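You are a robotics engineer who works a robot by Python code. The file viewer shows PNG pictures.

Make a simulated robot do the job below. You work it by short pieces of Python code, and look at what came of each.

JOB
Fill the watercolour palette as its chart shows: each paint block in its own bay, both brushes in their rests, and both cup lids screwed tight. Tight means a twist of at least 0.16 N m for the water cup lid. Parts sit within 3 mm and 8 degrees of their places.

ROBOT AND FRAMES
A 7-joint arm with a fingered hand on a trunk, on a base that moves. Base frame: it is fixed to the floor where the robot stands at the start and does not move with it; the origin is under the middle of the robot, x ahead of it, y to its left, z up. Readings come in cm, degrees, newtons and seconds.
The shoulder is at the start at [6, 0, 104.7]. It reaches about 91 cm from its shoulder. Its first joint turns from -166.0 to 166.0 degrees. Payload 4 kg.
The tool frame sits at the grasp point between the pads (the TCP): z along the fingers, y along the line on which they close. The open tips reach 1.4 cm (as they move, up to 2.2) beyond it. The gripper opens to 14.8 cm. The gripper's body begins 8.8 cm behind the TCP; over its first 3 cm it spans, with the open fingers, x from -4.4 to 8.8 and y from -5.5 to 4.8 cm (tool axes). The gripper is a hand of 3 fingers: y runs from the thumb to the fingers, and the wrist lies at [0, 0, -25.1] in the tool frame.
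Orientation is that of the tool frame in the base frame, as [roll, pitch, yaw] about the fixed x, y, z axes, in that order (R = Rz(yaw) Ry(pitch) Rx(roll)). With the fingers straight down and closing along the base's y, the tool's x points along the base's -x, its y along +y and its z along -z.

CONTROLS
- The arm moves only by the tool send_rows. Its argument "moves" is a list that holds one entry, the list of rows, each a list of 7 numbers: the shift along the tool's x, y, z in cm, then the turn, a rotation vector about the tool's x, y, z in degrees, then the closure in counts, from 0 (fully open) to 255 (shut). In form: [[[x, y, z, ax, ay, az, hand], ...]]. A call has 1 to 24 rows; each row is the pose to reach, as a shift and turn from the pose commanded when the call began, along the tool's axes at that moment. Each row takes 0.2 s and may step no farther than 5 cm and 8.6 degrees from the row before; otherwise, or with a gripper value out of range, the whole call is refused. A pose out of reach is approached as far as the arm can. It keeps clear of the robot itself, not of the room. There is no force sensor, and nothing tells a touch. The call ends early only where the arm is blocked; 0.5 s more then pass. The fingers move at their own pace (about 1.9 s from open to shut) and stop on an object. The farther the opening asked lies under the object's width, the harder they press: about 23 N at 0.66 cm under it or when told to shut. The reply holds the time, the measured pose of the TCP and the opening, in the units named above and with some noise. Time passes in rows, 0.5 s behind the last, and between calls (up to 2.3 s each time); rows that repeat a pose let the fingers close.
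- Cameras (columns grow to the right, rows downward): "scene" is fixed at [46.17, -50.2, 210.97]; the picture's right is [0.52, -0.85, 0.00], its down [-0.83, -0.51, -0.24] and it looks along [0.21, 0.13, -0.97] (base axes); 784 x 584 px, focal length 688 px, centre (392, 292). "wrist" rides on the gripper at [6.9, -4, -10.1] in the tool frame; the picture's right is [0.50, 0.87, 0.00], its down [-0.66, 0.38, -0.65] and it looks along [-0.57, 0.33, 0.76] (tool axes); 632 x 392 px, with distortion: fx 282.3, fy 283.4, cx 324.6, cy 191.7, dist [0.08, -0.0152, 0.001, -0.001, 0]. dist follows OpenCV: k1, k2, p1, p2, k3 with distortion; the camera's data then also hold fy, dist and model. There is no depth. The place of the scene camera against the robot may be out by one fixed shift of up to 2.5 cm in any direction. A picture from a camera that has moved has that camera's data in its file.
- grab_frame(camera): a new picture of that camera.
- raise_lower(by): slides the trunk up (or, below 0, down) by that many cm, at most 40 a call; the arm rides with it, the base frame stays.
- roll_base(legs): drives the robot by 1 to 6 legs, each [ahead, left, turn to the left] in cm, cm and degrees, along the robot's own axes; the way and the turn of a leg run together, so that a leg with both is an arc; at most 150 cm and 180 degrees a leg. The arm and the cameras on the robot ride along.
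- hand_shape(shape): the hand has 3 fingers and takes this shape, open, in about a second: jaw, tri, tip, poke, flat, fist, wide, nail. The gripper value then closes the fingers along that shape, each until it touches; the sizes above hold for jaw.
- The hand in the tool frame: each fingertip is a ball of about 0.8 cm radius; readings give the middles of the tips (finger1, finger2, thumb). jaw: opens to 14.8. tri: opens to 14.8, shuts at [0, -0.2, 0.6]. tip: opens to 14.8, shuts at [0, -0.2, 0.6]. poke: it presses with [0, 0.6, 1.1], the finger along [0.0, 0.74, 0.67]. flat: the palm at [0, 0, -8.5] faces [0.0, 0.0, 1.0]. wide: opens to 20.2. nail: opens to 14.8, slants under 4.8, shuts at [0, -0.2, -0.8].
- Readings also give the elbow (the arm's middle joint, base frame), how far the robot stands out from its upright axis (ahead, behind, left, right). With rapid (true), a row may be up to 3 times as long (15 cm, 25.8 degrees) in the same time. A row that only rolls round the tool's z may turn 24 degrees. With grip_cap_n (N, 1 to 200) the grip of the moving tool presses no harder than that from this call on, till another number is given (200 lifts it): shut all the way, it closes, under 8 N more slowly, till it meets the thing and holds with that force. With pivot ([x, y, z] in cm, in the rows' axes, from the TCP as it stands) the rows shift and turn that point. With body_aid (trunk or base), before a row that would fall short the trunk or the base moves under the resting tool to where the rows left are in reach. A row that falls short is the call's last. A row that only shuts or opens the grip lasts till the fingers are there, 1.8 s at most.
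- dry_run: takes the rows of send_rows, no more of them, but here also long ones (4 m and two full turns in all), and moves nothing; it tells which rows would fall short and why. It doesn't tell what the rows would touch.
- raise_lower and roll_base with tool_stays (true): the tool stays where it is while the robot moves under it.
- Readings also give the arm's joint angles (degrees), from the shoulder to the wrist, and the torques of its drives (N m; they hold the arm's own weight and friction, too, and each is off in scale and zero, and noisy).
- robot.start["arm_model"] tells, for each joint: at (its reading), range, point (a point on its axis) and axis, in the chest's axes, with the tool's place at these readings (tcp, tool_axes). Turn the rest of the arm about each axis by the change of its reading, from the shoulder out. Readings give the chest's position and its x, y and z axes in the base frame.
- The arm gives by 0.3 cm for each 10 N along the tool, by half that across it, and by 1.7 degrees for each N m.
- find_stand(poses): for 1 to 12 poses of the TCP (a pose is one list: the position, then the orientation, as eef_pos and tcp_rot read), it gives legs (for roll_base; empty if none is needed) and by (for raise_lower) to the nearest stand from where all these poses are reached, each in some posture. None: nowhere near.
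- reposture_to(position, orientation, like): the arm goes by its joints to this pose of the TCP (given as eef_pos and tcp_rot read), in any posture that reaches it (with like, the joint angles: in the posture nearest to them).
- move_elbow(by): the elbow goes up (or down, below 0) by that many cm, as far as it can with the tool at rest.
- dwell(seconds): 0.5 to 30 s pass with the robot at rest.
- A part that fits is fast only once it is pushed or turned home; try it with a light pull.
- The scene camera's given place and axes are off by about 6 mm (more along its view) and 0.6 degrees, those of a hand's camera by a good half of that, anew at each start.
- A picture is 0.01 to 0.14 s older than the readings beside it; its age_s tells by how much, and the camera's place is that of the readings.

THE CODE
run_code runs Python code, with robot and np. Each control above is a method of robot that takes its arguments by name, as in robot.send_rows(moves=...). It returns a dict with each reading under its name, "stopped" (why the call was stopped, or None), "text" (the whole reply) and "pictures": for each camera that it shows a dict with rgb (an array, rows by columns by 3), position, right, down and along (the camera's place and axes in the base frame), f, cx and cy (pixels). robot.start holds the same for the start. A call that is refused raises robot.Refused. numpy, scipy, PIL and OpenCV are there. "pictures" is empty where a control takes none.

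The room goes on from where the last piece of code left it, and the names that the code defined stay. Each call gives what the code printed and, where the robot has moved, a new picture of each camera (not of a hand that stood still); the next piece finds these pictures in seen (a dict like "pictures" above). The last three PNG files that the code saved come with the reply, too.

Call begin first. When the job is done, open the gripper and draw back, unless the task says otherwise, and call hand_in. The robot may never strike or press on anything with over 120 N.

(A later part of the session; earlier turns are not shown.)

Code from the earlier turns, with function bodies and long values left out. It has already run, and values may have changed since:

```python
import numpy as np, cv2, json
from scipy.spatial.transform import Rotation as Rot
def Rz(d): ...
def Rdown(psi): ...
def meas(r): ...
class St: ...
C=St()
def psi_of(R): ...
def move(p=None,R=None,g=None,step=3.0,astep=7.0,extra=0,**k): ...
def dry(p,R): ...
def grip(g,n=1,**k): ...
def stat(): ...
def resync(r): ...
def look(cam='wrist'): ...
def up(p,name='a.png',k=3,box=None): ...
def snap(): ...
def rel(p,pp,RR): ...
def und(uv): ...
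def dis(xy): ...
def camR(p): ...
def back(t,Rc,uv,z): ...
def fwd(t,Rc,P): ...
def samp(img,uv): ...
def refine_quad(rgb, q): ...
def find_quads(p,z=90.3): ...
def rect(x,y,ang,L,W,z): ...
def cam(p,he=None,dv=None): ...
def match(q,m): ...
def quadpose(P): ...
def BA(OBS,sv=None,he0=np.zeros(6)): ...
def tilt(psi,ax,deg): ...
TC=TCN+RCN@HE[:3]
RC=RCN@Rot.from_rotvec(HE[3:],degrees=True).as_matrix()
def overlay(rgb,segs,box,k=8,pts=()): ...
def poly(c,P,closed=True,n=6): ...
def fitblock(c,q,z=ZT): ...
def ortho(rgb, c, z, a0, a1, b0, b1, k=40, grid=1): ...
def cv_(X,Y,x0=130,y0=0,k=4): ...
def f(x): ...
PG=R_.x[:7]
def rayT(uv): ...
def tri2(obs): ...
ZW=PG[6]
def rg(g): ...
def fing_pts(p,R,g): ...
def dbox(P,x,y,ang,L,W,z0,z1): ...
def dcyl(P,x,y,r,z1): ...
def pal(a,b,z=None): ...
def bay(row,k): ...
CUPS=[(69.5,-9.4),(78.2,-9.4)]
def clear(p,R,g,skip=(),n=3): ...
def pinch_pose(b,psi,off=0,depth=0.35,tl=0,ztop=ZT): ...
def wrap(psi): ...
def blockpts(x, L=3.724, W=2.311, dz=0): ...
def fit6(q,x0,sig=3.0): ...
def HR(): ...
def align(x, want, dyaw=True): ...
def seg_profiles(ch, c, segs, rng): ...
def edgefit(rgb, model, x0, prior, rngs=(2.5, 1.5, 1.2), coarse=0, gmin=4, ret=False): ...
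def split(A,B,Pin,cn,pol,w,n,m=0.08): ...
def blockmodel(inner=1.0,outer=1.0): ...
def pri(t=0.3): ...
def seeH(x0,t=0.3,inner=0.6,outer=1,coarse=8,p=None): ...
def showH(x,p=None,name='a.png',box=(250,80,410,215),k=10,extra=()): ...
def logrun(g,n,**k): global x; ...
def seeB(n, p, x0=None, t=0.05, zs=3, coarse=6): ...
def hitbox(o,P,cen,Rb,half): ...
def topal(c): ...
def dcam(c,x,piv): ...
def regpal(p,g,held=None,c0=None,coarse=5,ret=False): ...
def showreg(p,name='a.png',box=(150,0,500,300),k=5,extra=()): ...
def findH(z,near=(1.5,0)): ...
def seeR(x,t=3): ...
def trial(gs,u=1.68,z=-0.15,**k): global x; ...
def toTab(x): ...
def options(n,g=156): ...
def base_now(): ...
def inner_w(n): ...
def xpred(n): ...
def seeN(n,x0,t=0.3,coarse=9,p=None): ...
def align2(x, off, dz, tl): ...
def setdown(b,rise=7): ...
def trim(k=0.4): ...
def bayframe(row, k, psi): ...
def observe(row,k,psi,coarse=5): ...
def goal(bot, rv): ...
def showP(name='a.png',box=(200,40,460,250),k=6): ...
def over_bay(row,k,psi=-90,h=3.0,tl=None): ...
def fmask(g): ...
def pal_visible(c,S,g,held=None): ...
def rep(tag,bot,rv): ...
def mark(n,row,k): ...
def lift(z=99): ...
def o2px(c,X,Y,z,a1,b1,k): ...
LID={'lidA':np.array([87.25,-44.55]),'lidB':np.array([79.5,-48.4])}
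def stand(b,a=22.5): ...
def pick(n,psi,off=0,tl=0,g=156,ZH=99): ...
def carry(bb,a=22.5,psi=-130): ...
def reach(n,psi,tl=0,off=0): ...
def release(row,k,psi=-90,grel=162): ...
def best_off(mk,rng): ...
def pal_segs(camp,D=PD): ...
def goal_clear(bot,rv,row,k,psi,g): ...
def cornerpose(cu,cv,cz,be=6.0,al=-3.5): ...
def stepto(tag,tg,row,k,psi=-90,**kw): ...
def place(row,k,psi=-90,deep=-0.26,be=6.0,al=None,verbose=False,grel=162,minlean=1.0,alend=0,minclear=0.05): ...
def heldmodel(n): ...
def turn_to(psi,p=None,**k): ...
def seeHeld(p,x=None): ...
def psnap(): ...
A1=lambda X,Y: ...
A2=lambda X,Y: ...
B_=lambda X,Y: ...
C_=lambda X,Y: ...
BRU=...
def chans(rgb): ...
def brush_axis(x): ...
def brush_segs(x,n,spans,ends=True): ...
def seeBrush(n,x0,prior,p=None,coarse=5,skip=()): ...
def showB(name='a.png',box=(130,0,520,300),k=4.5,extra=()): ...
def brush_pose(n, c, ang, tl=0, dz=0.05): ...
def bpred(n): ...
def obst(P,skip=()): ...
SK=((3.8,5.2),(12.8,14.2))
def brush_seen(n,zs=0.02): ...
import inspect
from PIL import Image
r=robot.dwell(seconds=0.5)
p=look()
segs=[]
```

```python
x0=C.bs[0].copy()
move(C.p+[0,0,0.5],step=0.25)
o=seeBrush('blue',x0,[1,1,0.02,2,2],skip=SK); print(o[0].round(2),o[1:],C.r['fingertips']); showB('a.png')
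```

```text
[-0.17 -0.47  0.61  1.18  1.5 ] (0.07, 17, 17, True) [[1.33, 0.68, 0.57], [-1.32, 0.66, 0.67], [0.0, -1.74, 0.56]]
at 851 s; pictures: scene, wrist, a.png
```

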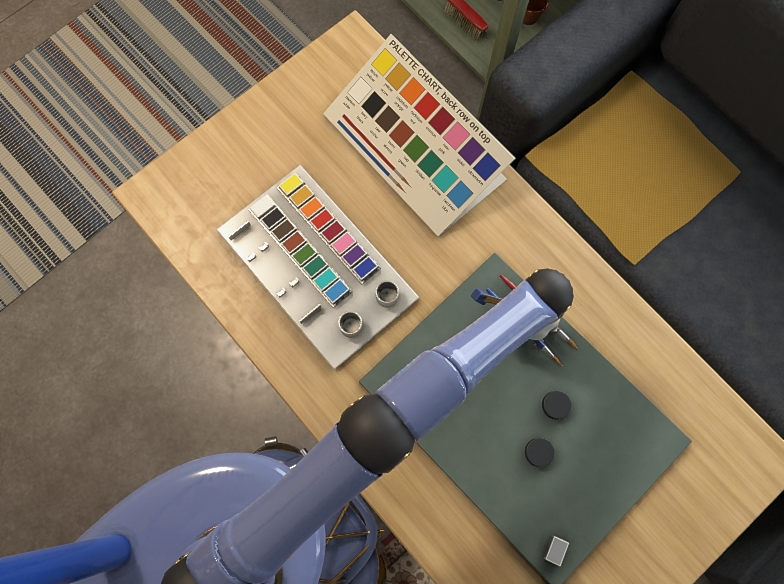

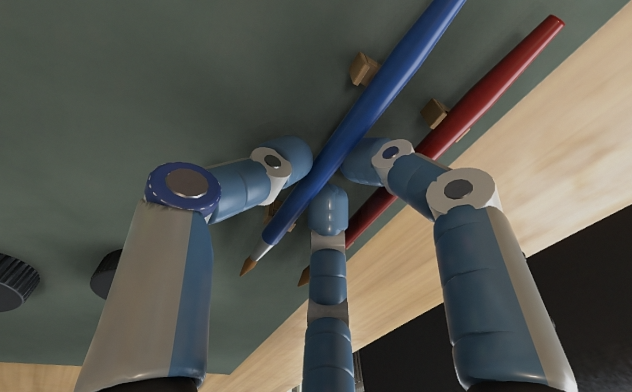

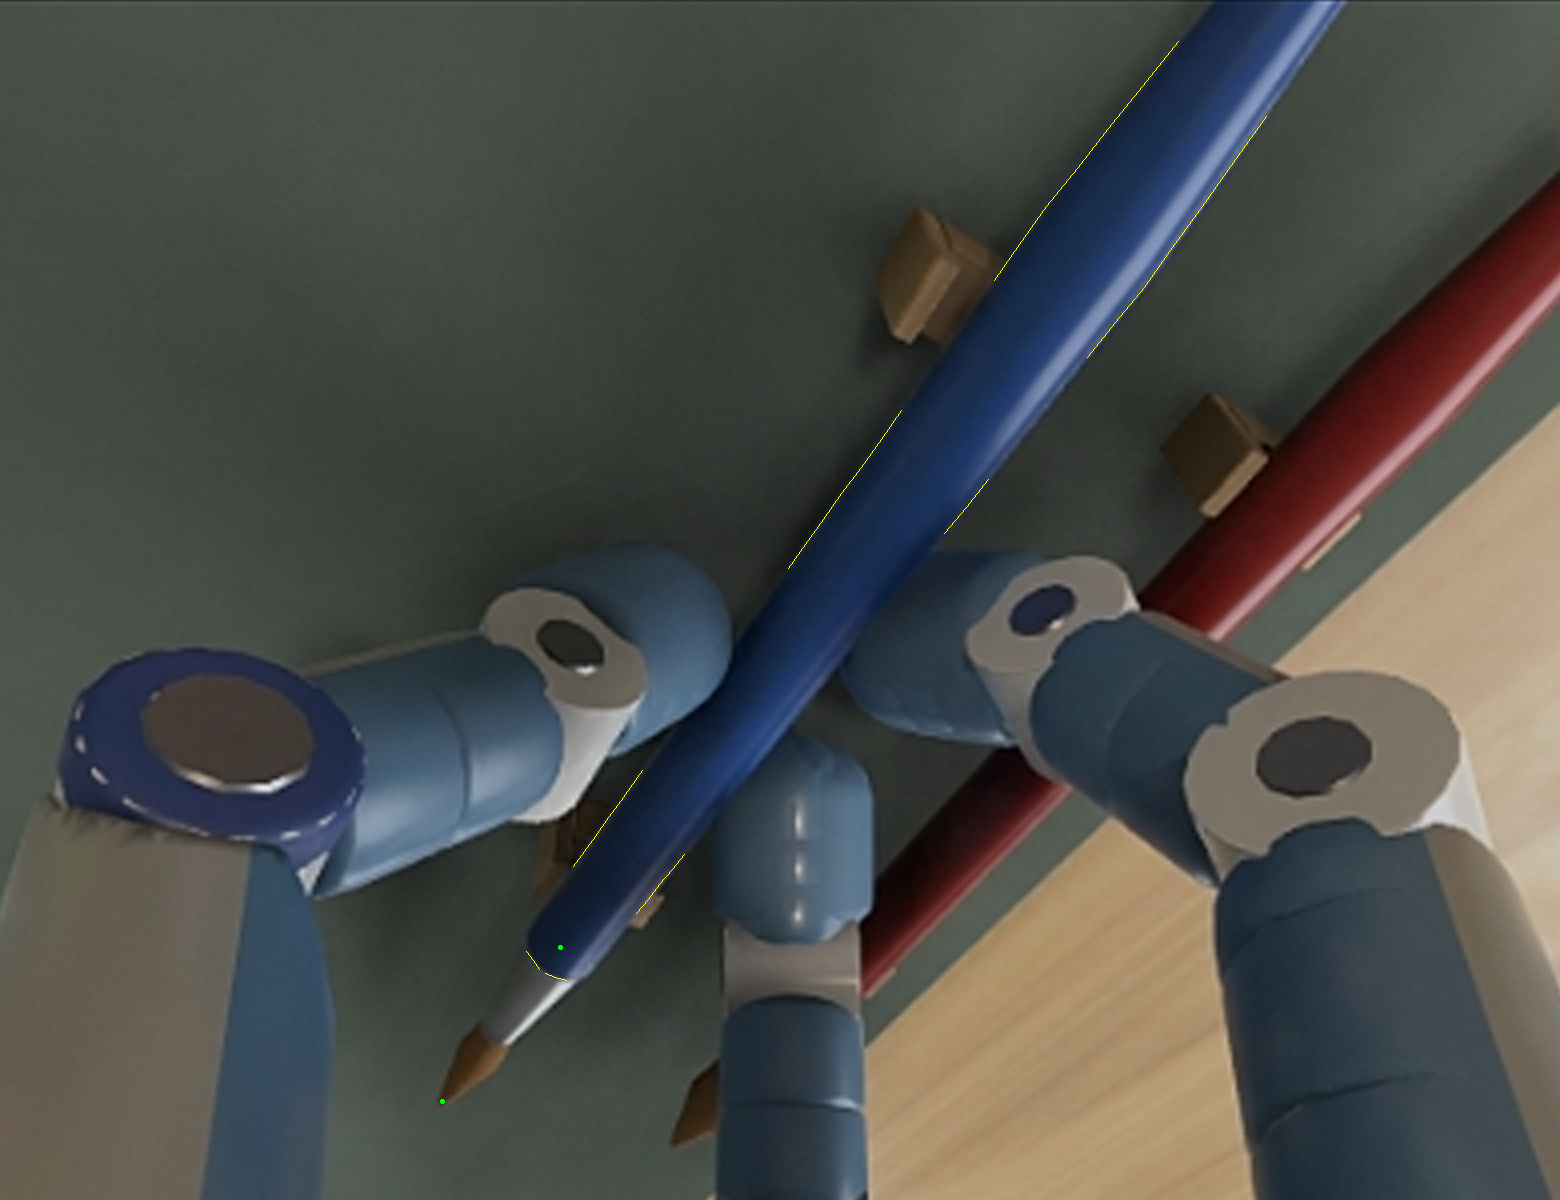

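```python
for i in range(3):
    move(C.p+[0,0,0.4],step=0.2)
    o=seeBrush('blue',C.bs[0],[1,1,0.02,2,2],skip=SK); print(o[0].round(2),o[1:],C.r['fingertips'],C.r['opening'])
showB('a.png')
```

```text
[-0.19 -0.42  0.62 -0.55  1.04] (0.05, 17, 17, True) [[1.09, 0.68, 0.53], [-1.08, 0.68, 0.49], [0.02, -1.59, 0.57]] 1.48
[-0.24 -0.36  0.6  -0.68 -0.13] (0.04, 17, 17, True) [[0.81, 0.68, 0.39], [-0.9, 0.57, 0.4], [-0.03, -1.44, 0.49]] 1.66
[-0.14 -0.37  0.65 -0.12  0.54] (0.07, 17, 17, True) [[1.34, 0.7, 0.53], [-1.34, 0.67, 0.48], [-0.04, -1.57, 0.66]] 1.58
at 854 s; pictures: scene, wrist, a.png
```

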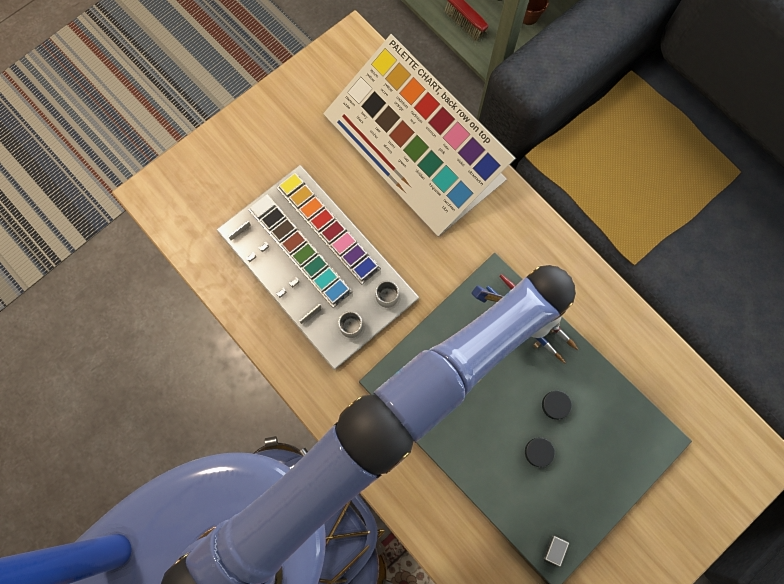

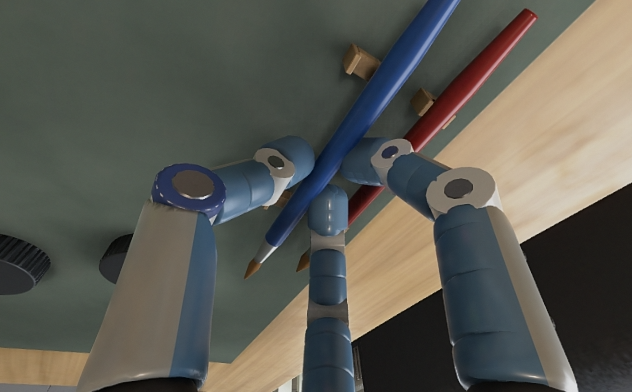

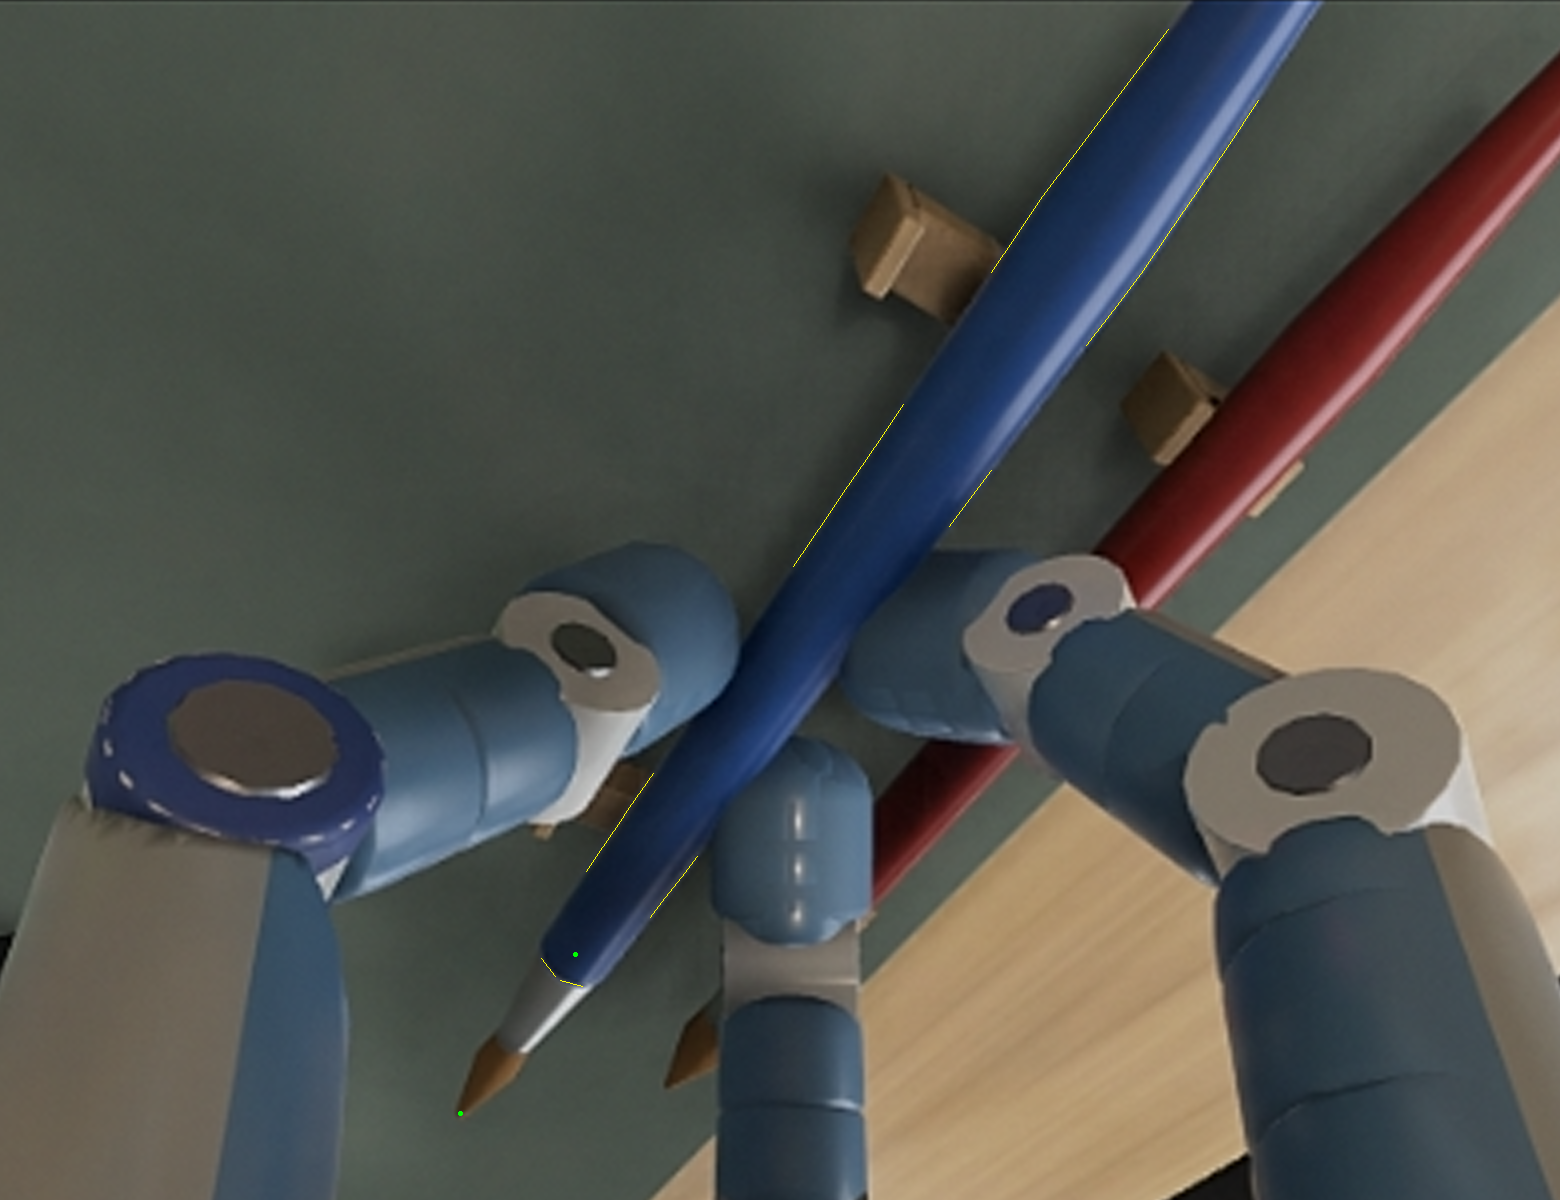

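```python
move(C.p+[0,0,-1.2],step=0.3)
for i in range(12):
    C.r=robot.dwell(seconds=0.6)
    o=seeBrush('blue',C.bs[0],[1,1,0.02,2,2],skip=SK); print(C.r['clock'],o[0].round(2),o[1],C.r['fingertips'],C.r['opening'])
showB('a.png')
```

```text
855.5 [-0.21 -0.34  0.65  0.41  0.91] 0.05 [[1.35, 0.79, 0.47], [-1.26, 0.81, 0.66], [-0.04, -1.57, 0.66]] 1.56
856.1 [-0.23 -0.34  0.64  0.33  1.05] 0.05 [[1.35, 0.79, 0.47], [-1.26, 0.81, 0.66], [-0.04, -1.57, 0.66]] 1.57
856.7 [-0.23 -0.34  0.64  0.36  1.04] 0.07 [[1.35, 0.79, 0.47], [-1.26, 0.81, 0.66], [-0.04, -1.57, 0.66]] 1.57
857.3 [-0.23 -0.34  0.64  0.3   1.14] 0.06 [[1.35, 0.79, 0.47], [-1.26, 0.81, 0.66], [-0.04, -1.57, 0.66]] 1.57
857.9 [-0.22 -0.34  0.64  0.37  0.99] 0.07 [[1.35, 0.79, 0.47], [-1.26, 0.81, 0.66], [-0.04, -1.57, 0.66]] 1.57
858.5 [-0.23 -0.34  0.64  0.3   1.17] 0.06 [[1.35, 0.79, 0.47], [-1.26, 0.81, 0.66], [-0.04, -1.57, 0.66]] 1.57
859.1 [-0.22 -0.34  0.64  0.36  1.  ] 0.07 [[1.35, 0.79, 0.47], [-1.26, 0.81, 0.66], [-0.04, -1.57, 0.66]] 1.57
859.7 [-0.23 -0.34  0.64  0.31  1.1 ] 0.07 [[1.35, 0.79, 0.47], [-1.26, 0.81, 0.66], [-0.04, -1.57, 0.66]] 1.57
860.3 [-0.23 -0.34  0.64  0.3   1.15] 0.04 [[1.35, 0.79, 0.47], [-1.26, 0.81, 0.66], [-0.04, -1.57, 0.66]] 1.57
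860.9 [-0.21 -0.34  0.64  0.4   0.93] 0.05 [[1.35, 0.79, 0.47], [-1.26, 0.81, 0.66], [-0.04, -1.57, 0.66]] 1.57
861.5 [-0.22 -0.34  0.64  0.31  1.11] 0.06 [[1.35, 0.79, 0.47], [-1.26, 0.81, 0.66], [-0.04, -1.57, 0.66]] 1.57
862.1 [-0.24 -0.34  0.64  0.26  1.24] 0.06 [[1.35, 0.79, 0.47], [-1.26, 0.81, 0.66], [-0.04, -1.57, 0.66]] 1.57
at 862 s; pictures: scene, wrist, a.png
```

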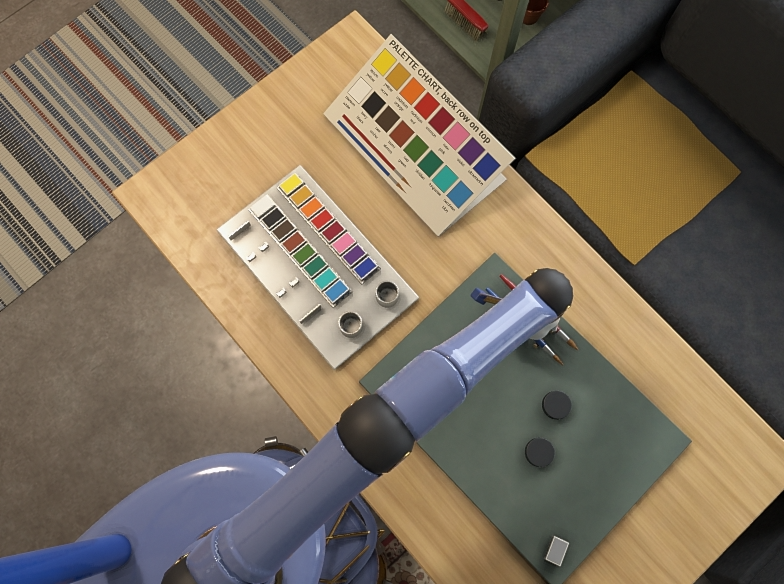

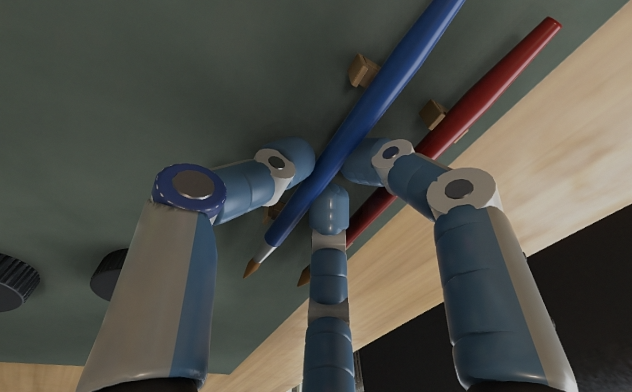

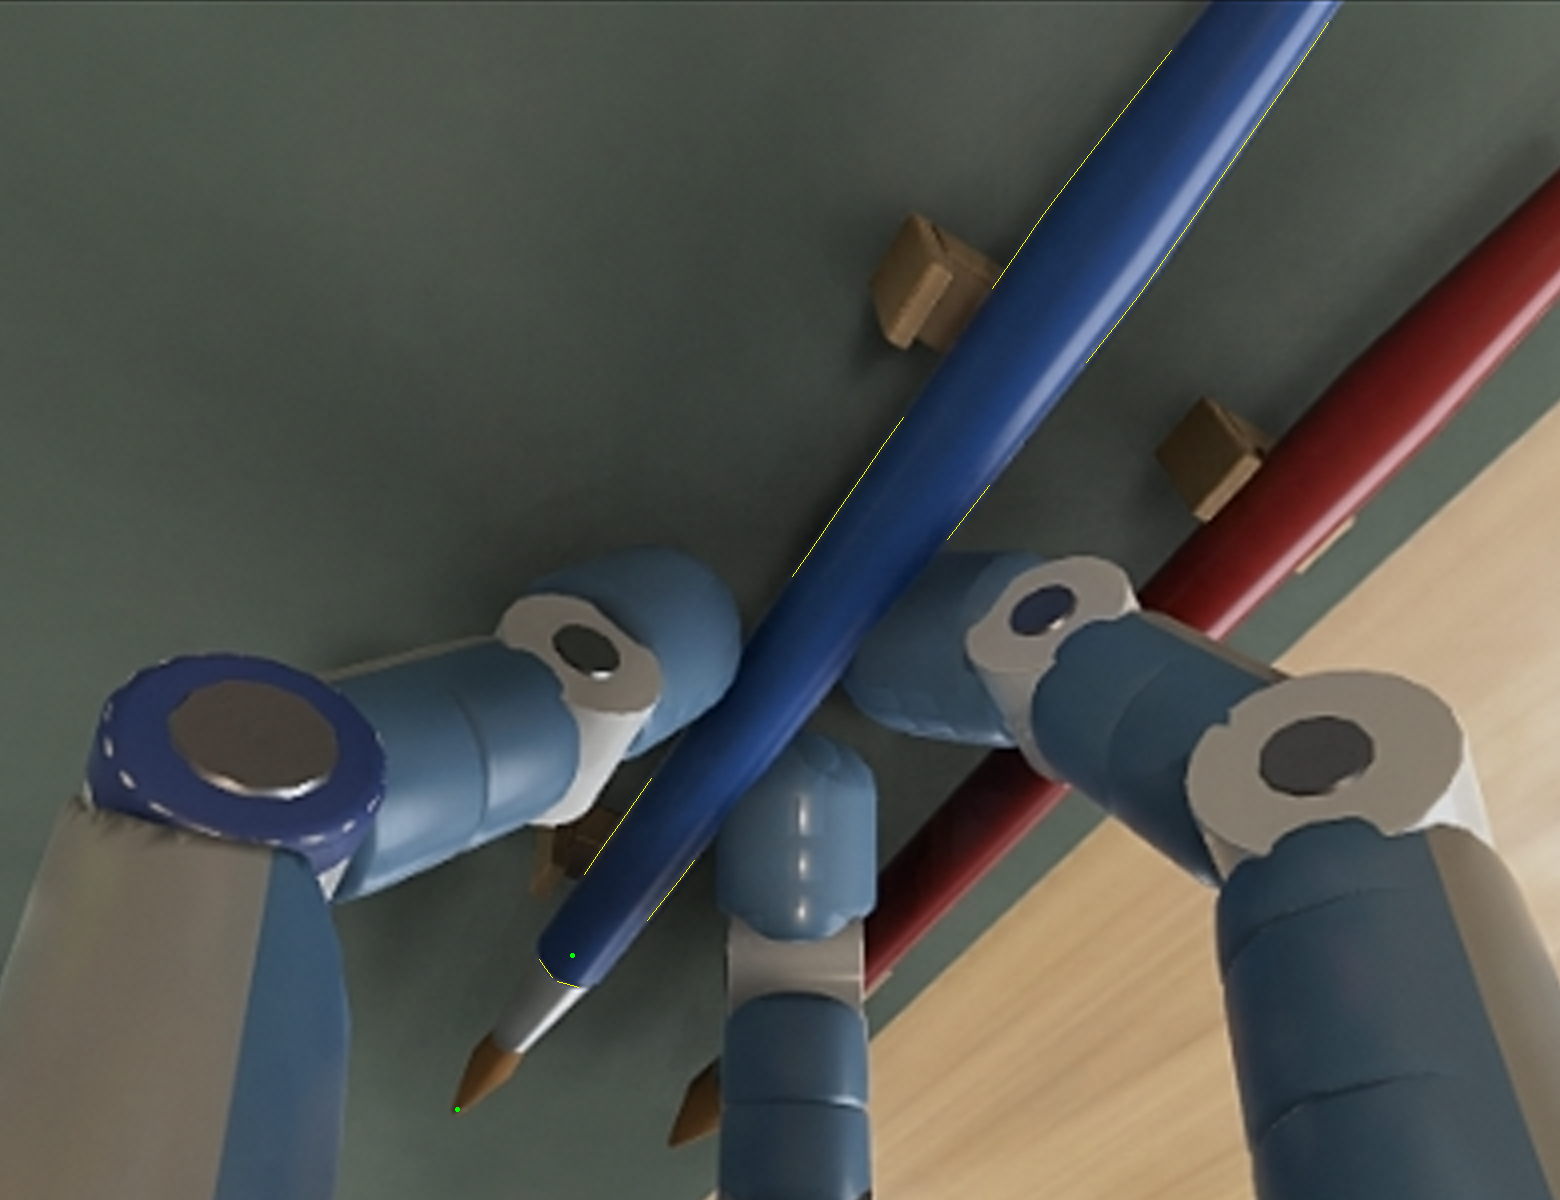

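```python
def chk(n):
    o=seeBrush(n,C.bs[0],[1,1,0.05,2,2],skip=SK); print(C.r['clock'],o[0].round(2),o[1:],C.r['fingertips']); return o[0]
move(C.p+[0,0,2],step=0.6); move([91,C.p[1],96.5],step=1.5); trim(); chk('blue')
move([72,-28,99],Rdown(120),step=2.0); trim(); chk('blue')
stand(-4,22.5); chk('blue'); stat(); showB('a.png')
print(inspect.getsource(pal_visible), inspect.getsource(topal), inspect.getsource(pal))
```

```text
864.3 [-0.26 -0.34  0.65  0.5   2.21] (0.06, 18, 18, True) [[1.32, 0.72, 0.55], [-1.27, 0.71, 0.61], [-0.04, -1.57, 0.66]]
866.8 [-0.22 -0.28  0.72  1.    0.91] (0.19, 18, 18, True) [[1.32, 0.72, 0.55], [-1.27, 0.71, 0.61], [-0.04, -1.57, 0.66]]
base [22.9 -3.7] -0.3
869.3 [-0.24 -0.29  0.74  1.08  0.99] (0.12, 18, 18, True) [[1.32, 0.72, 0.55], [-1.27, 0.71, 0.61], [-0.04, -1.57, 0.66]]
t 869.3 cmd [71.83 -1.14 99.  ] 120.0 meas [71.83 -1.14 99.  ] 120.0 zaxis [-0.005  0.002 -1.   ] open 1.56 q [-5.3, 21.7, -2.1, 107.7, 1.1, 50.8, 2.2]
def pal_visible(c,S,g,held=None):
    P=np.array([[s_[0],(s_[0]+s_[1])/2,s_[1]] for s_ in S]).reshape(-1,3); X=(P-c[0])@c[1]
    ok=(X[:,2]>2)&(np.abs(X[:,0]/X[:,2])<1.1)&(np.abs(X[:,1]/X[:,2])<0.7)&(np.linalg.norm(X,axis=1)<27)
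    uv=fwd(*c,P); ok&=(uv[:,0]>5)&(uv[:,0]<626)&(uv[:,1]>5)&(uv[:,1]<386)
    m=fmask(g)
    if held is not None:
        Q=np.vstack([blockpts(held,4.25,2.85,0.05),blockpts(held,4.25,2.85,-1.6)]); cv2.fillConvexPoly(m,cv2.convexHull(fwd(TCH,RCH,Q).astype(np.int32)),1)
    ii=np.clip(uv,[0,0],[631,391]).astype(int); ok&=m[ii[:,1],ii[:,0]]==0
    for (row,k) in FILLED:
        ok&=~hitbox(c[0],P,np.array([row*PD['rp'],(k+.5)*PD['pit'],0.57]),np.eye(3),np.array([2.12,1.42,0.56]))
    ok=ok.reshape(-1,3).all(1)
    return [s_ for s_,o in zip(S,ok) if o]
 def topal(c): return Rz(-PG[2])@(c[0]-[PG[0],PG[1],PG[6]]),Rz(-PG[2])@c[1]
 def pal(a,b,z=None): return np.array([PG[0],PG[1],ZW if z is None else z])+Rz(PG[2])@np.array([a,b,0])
at 869 s; pictures: scene, wrist, a.png
```

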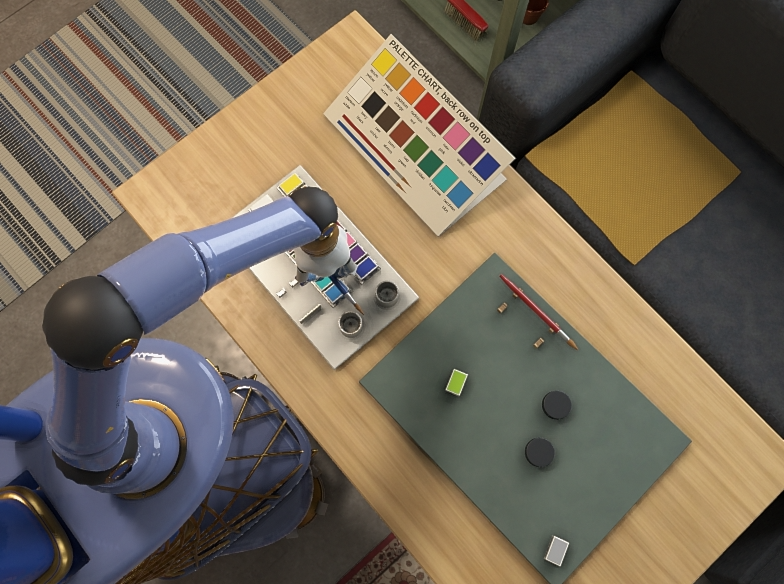

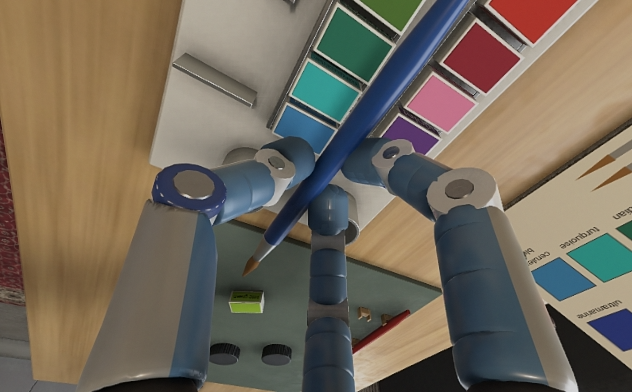

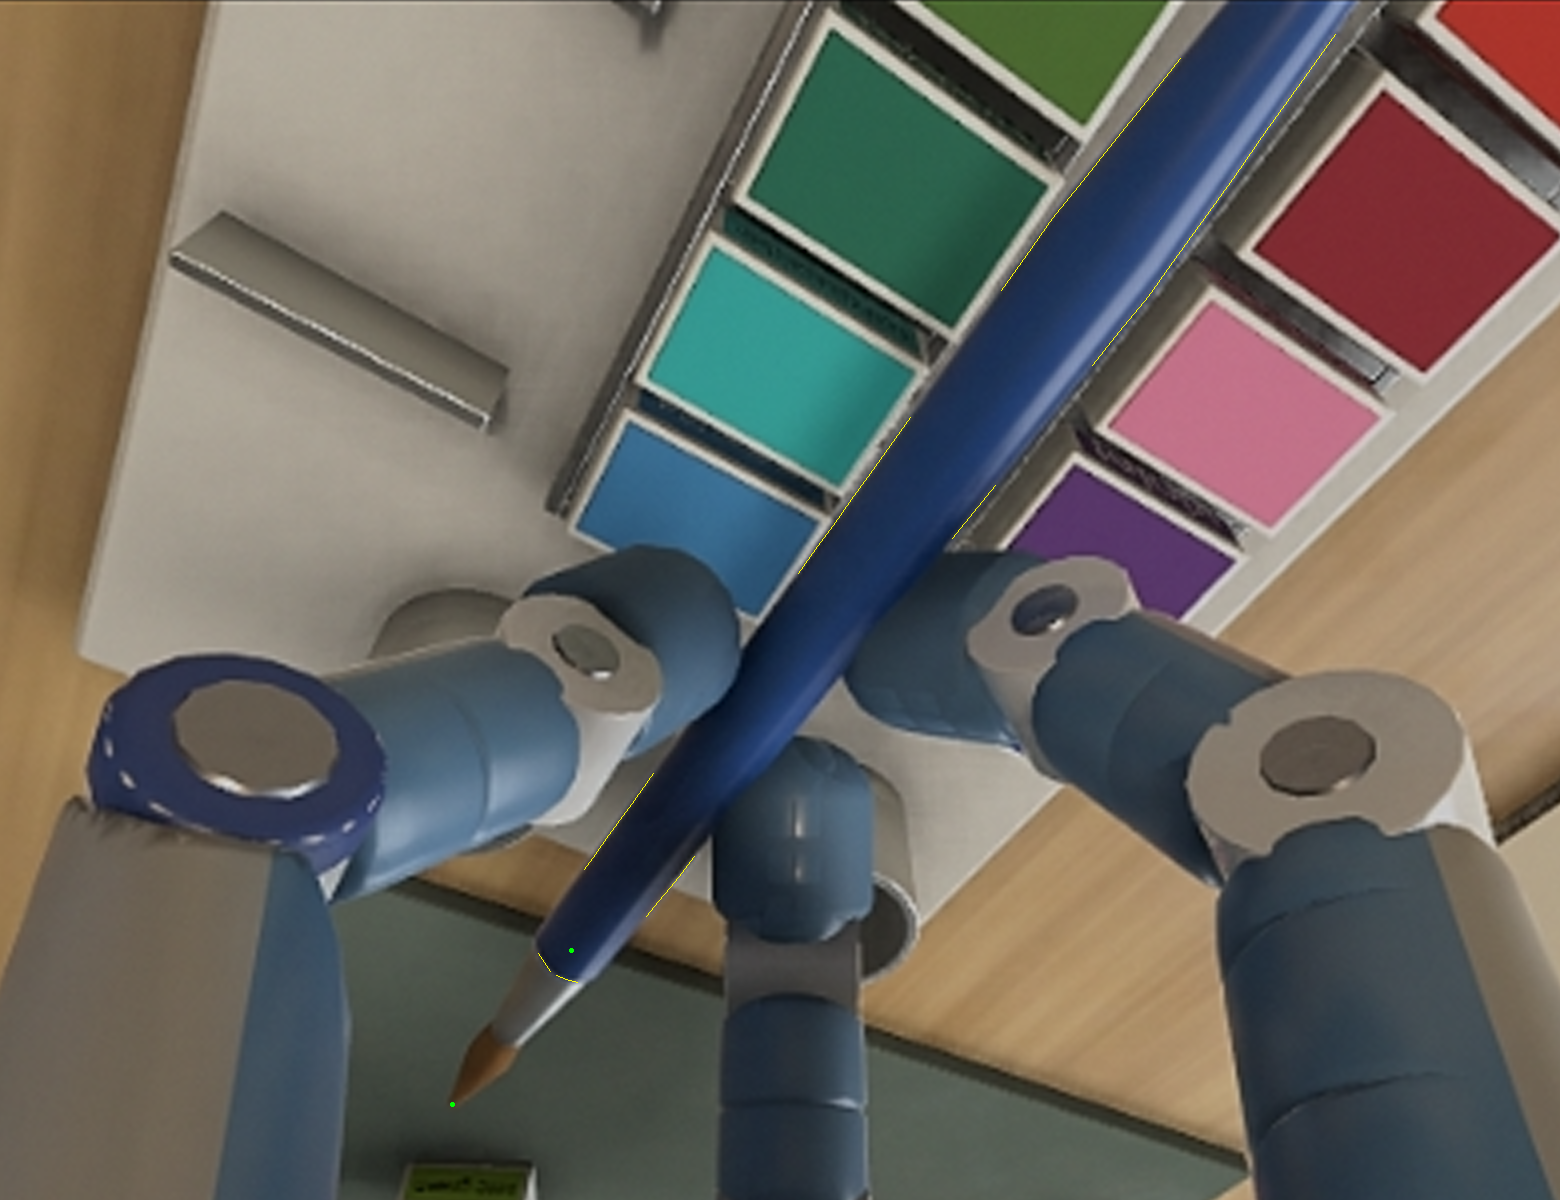

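```python
def bgoal(x,a,h,tl=0,b=12.64):
    o,e=brush_axis(x); R=Rot.from_rotvec(Rz(PG[2]+90)@np.array([-tl,0,0]),degrees=True).as_matrix()@Rdown(PG[2]+120)
    d=Rz(PG[2]+90)@np.array([1.,0,0]); w=np.cross(R@e,d); R=Rot.from_rotvec(w/np.linalg.norm(w)*np.arcsin(np.linalg.norm(w))).as_matrix()@R
    return pal(a,b,ZW+0.66+h)-R@o,R
def bobs(n):
    p=look(); o=seeBrush(n,C.bs[0],[1,1,0.05,2,2],p=p,skip=SK); x=o[0]
    c,cor,err,nf,ns=regpal(p,C.g); oo,e=brush_axis(x)
    Rt=c[1]@RC.T; pt=c[0]-Rt@TC; q=pt+Rt@oo; d=Rt@e
    print('brush',x.round(2),o[1],'reg',cor.round(2),round(err,2),nf,ns,'| pal',q.round(2),'yaw',round(np.degrees(np.arctan2(d[1],d[0]))-90,2),'pitch',round(np.degrees(np.arcsin(d[2])),2))
    return x,q,d
x=C.bs[0].copy(); x[2]=0.68
p,R=bgoal(x,-7.72,0); print(p,psi_of(R),clear(p,R,226,skip=('bluebrush',),n=4),clear(p,R,212,skip=('bluebrush',),n=4))
p,R=bgoal(x,-7.72,3); print(dry(p,R))
move([p[0],p[1],97],R,step=2); move(p,R,step=1.5); trim()
x,q,d=bobs('blue')
```

```text
[63.9043617   7.96473549 91.20739739] 120.83989410921781 [(0.43, 'crad66.67,12.1'), (0.7, 'mat'), (0.76, 'crad63.7,12.1'), (0.94, 'crad66.67,3.2')] [(0.3, 'crad66.67,12.1'), (0.68, 'crad63.7,12.1'), (0.69, 'mat'), (0.76, 'crad66.67,3.2')]
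every row is in reach
fingertips at the last pose, as now bent (base frame): [[64.4, -10.5, 93.7], [63.5, -12.9, 93.7], [61.7, -11.0, 93.7]]
brush [-0.19 -0.26  0.81  1.51 -0.21] 0.17 reg [-0.05  0.03  0.1  -0.18  0.02 -0.24] 0.21 52 53 | pal [-7.91 12.76  3.74] yaw -0.62 pitch -1.34
at 873 s; pictures: scene, wrist
```

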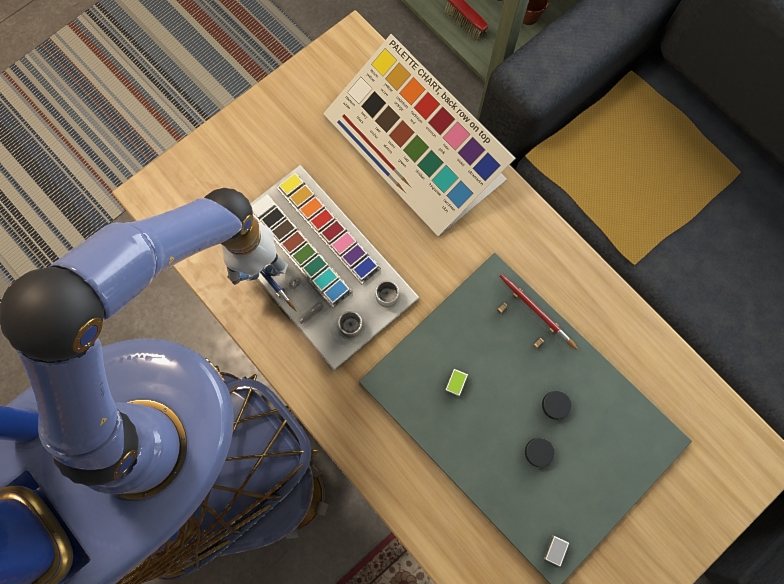

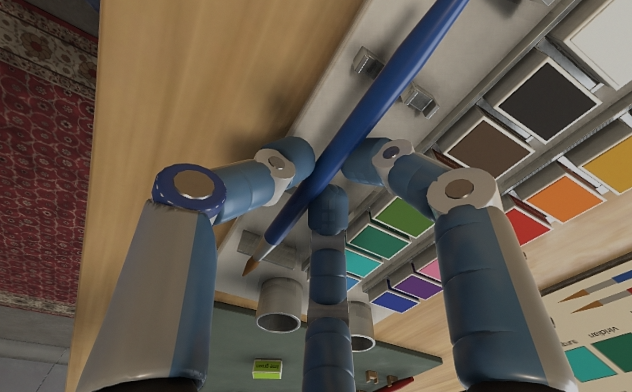

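```python
def bobs(n,z=0.65,pit=1.0):
    p=look(); x0=C.bs[0].copy(); x0[2]=z; x0[4]=pit; o=seeBrush(n,x0,[1,1,0.005,2,0.1],p=p,skip=SK); x=o[0]
    c,cor,err,nf,ns=regpal(p,C.g); oo,e=brush_axis(x)
    Rt=c[1]@RC.T; pt=c[0]-Rt@TC; q=pt+Rt@oo; d=Rt@e
    print('brush',x.round(2),o[1],'reg',cor.round(2),round(err,2),nf,ns,'| pal',q.round(2),'yaw',round(np.degrees(np.arctan2(d[1],d[0]))-90,2),'pitch',round(np.degrees(np.arcsin(d[2])),2))
    C.bo=(p,c); return x,q,d
def showR(a,name='a.png'):
    p,c=C.bo; ex=[]
    for b in(8.12,17.14):
        for aa in(-7.72,-4.69):
            ex.append((poly(c,[np.array([aa-.6,b,.71]),np.array([aa-.6,b,.12]),np.array([aa+.6,b,.12]),np.array([aa+.6,b,.71])],False,3),'cyan'))
    for b in(1.67,22.43): ex.append((poly(c,[np.array([-8.7,b,1.4]),np.array([-3.7,b,1.4])],False,6),'cyan'))
    showreg(p,name,box=(200,0,590,330),k=4,extra=ex)
def bstep(n,a,h,tl=0,**k):
    x,q,d=bobs(n,**k); dq=np.array([a,12.64,0.66+h])-q; yaw=np.degrees(np.arctan2(d[1],d[0]))-90
    R=Rz(-yaw)@C.R; oo,e=brush_axis(x); p=C.p+C.R@oo+Rz(PG[2])@dq-R@oo
    return p,R
p,R=bstep('blue',-7.72,1.2); move(p,R,step=0.6); x,q,d=bobs('blue'); showR(-7.72)
```

```text
brush [-0.16 -0.3   0.65  0.92  1.  ] 0.32 reg [-0.05  0.02  0.1  -0.18  0.02 -0.24] 0.22 52 53 | pal [-7.96 12.8   3.89] yaw -0.03 pitch -0.13
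brush [-0.18 -0.3   0.65  0.85  1.  ] 0.33 reg [-0.03 -0.   -0.1  -0.05  0.1  -0.31] 0.27 54 54 | pal [-7.73 12.76  1.85] yaw 0.08 pitch -0.18
at 874 s; pictures: scene, wrist, a.png
```

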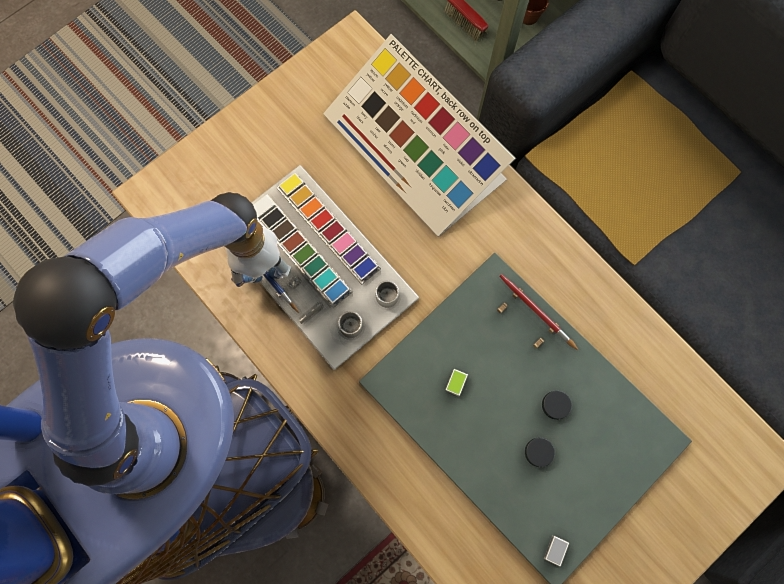

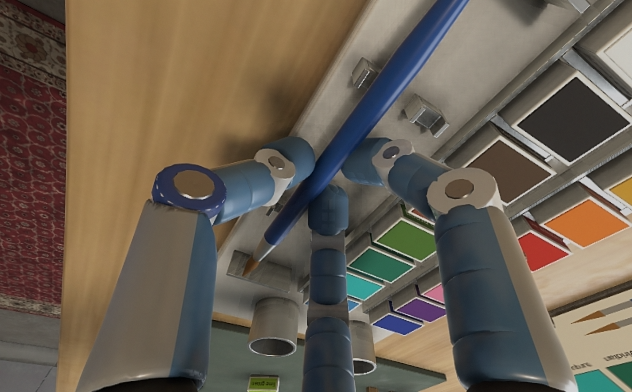

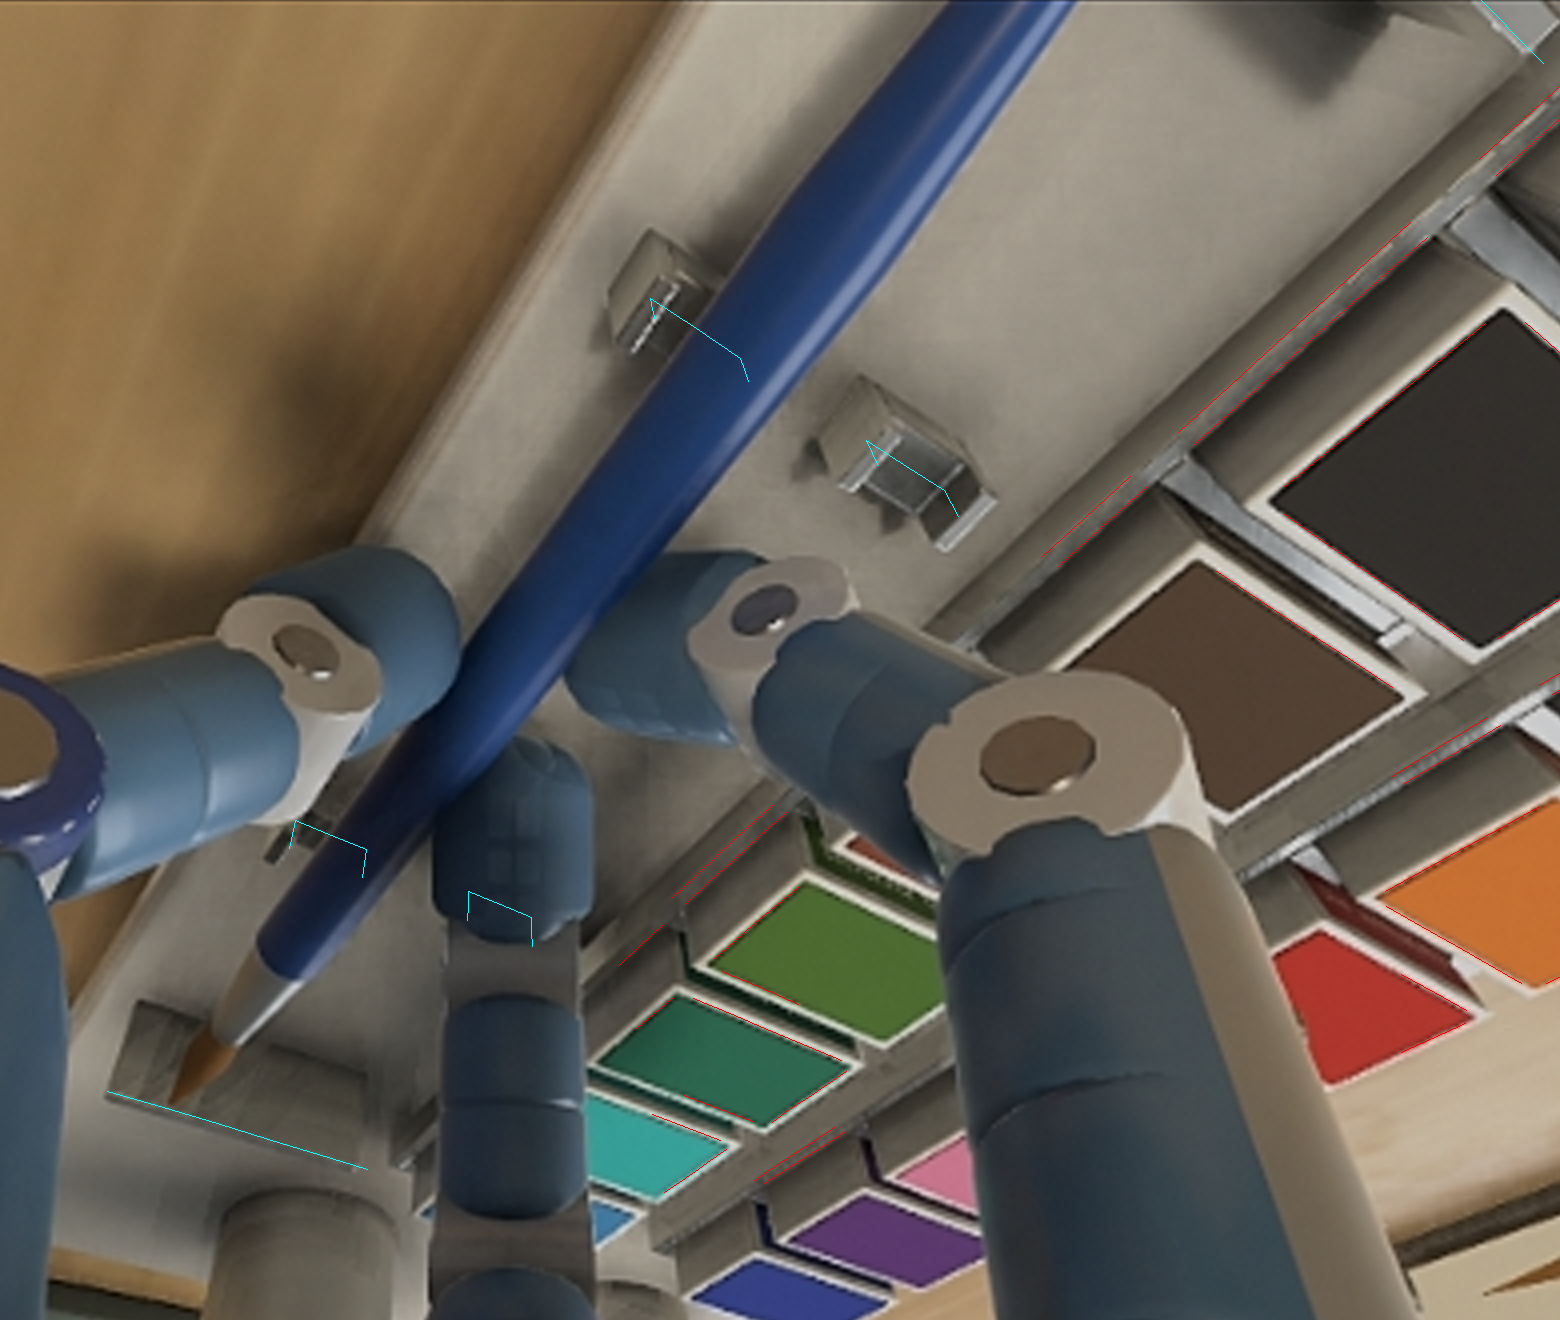

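```python
p,R=bstep('blue',-7.72,0.5); move(p,R,step=0.35)
p,R=bstep('blue',-7.72,0.08); move(p,R,step=0.2); x,q,d=bobs('blue'); showR(-7.72); print(C.r['fingertips'])
```

```text
brush [-0.17 -0.3   0.65  0.87  1.  ] 0.35 reg [-0.03 -0.   -0.1  -0.05  0.1  -0.31] 0.27 54 54 | pal [-7.73 12.76  1.85] yaw 0.06 pitch -0.18
brush [-0.17 -0.3   0.65  0.86  1.  ] 0.35 reg [-0.05 -0.    0.03 -0.16  0.13 -0.23] 0.25 47 47 | pal [-7.74 12.59  1.08] yaw 0.08 pitch -0.08
brush [-0.22 -0.34  0.65  0.86  1.  ] 0.32 reg [ 0.   -0.02 -0.03 -0.11  0.08 -0.15] 0.23 45 45 | pal [-7.65 12.54  0.74] yaw 0.08 pitch -0.14
[[1.32, 0.72, 0.55], [-1.27, 0.71, 0.61], [-0.04, -1.57, 0.66]]
at 876 s; pictures: scene, wrist, a.png
```

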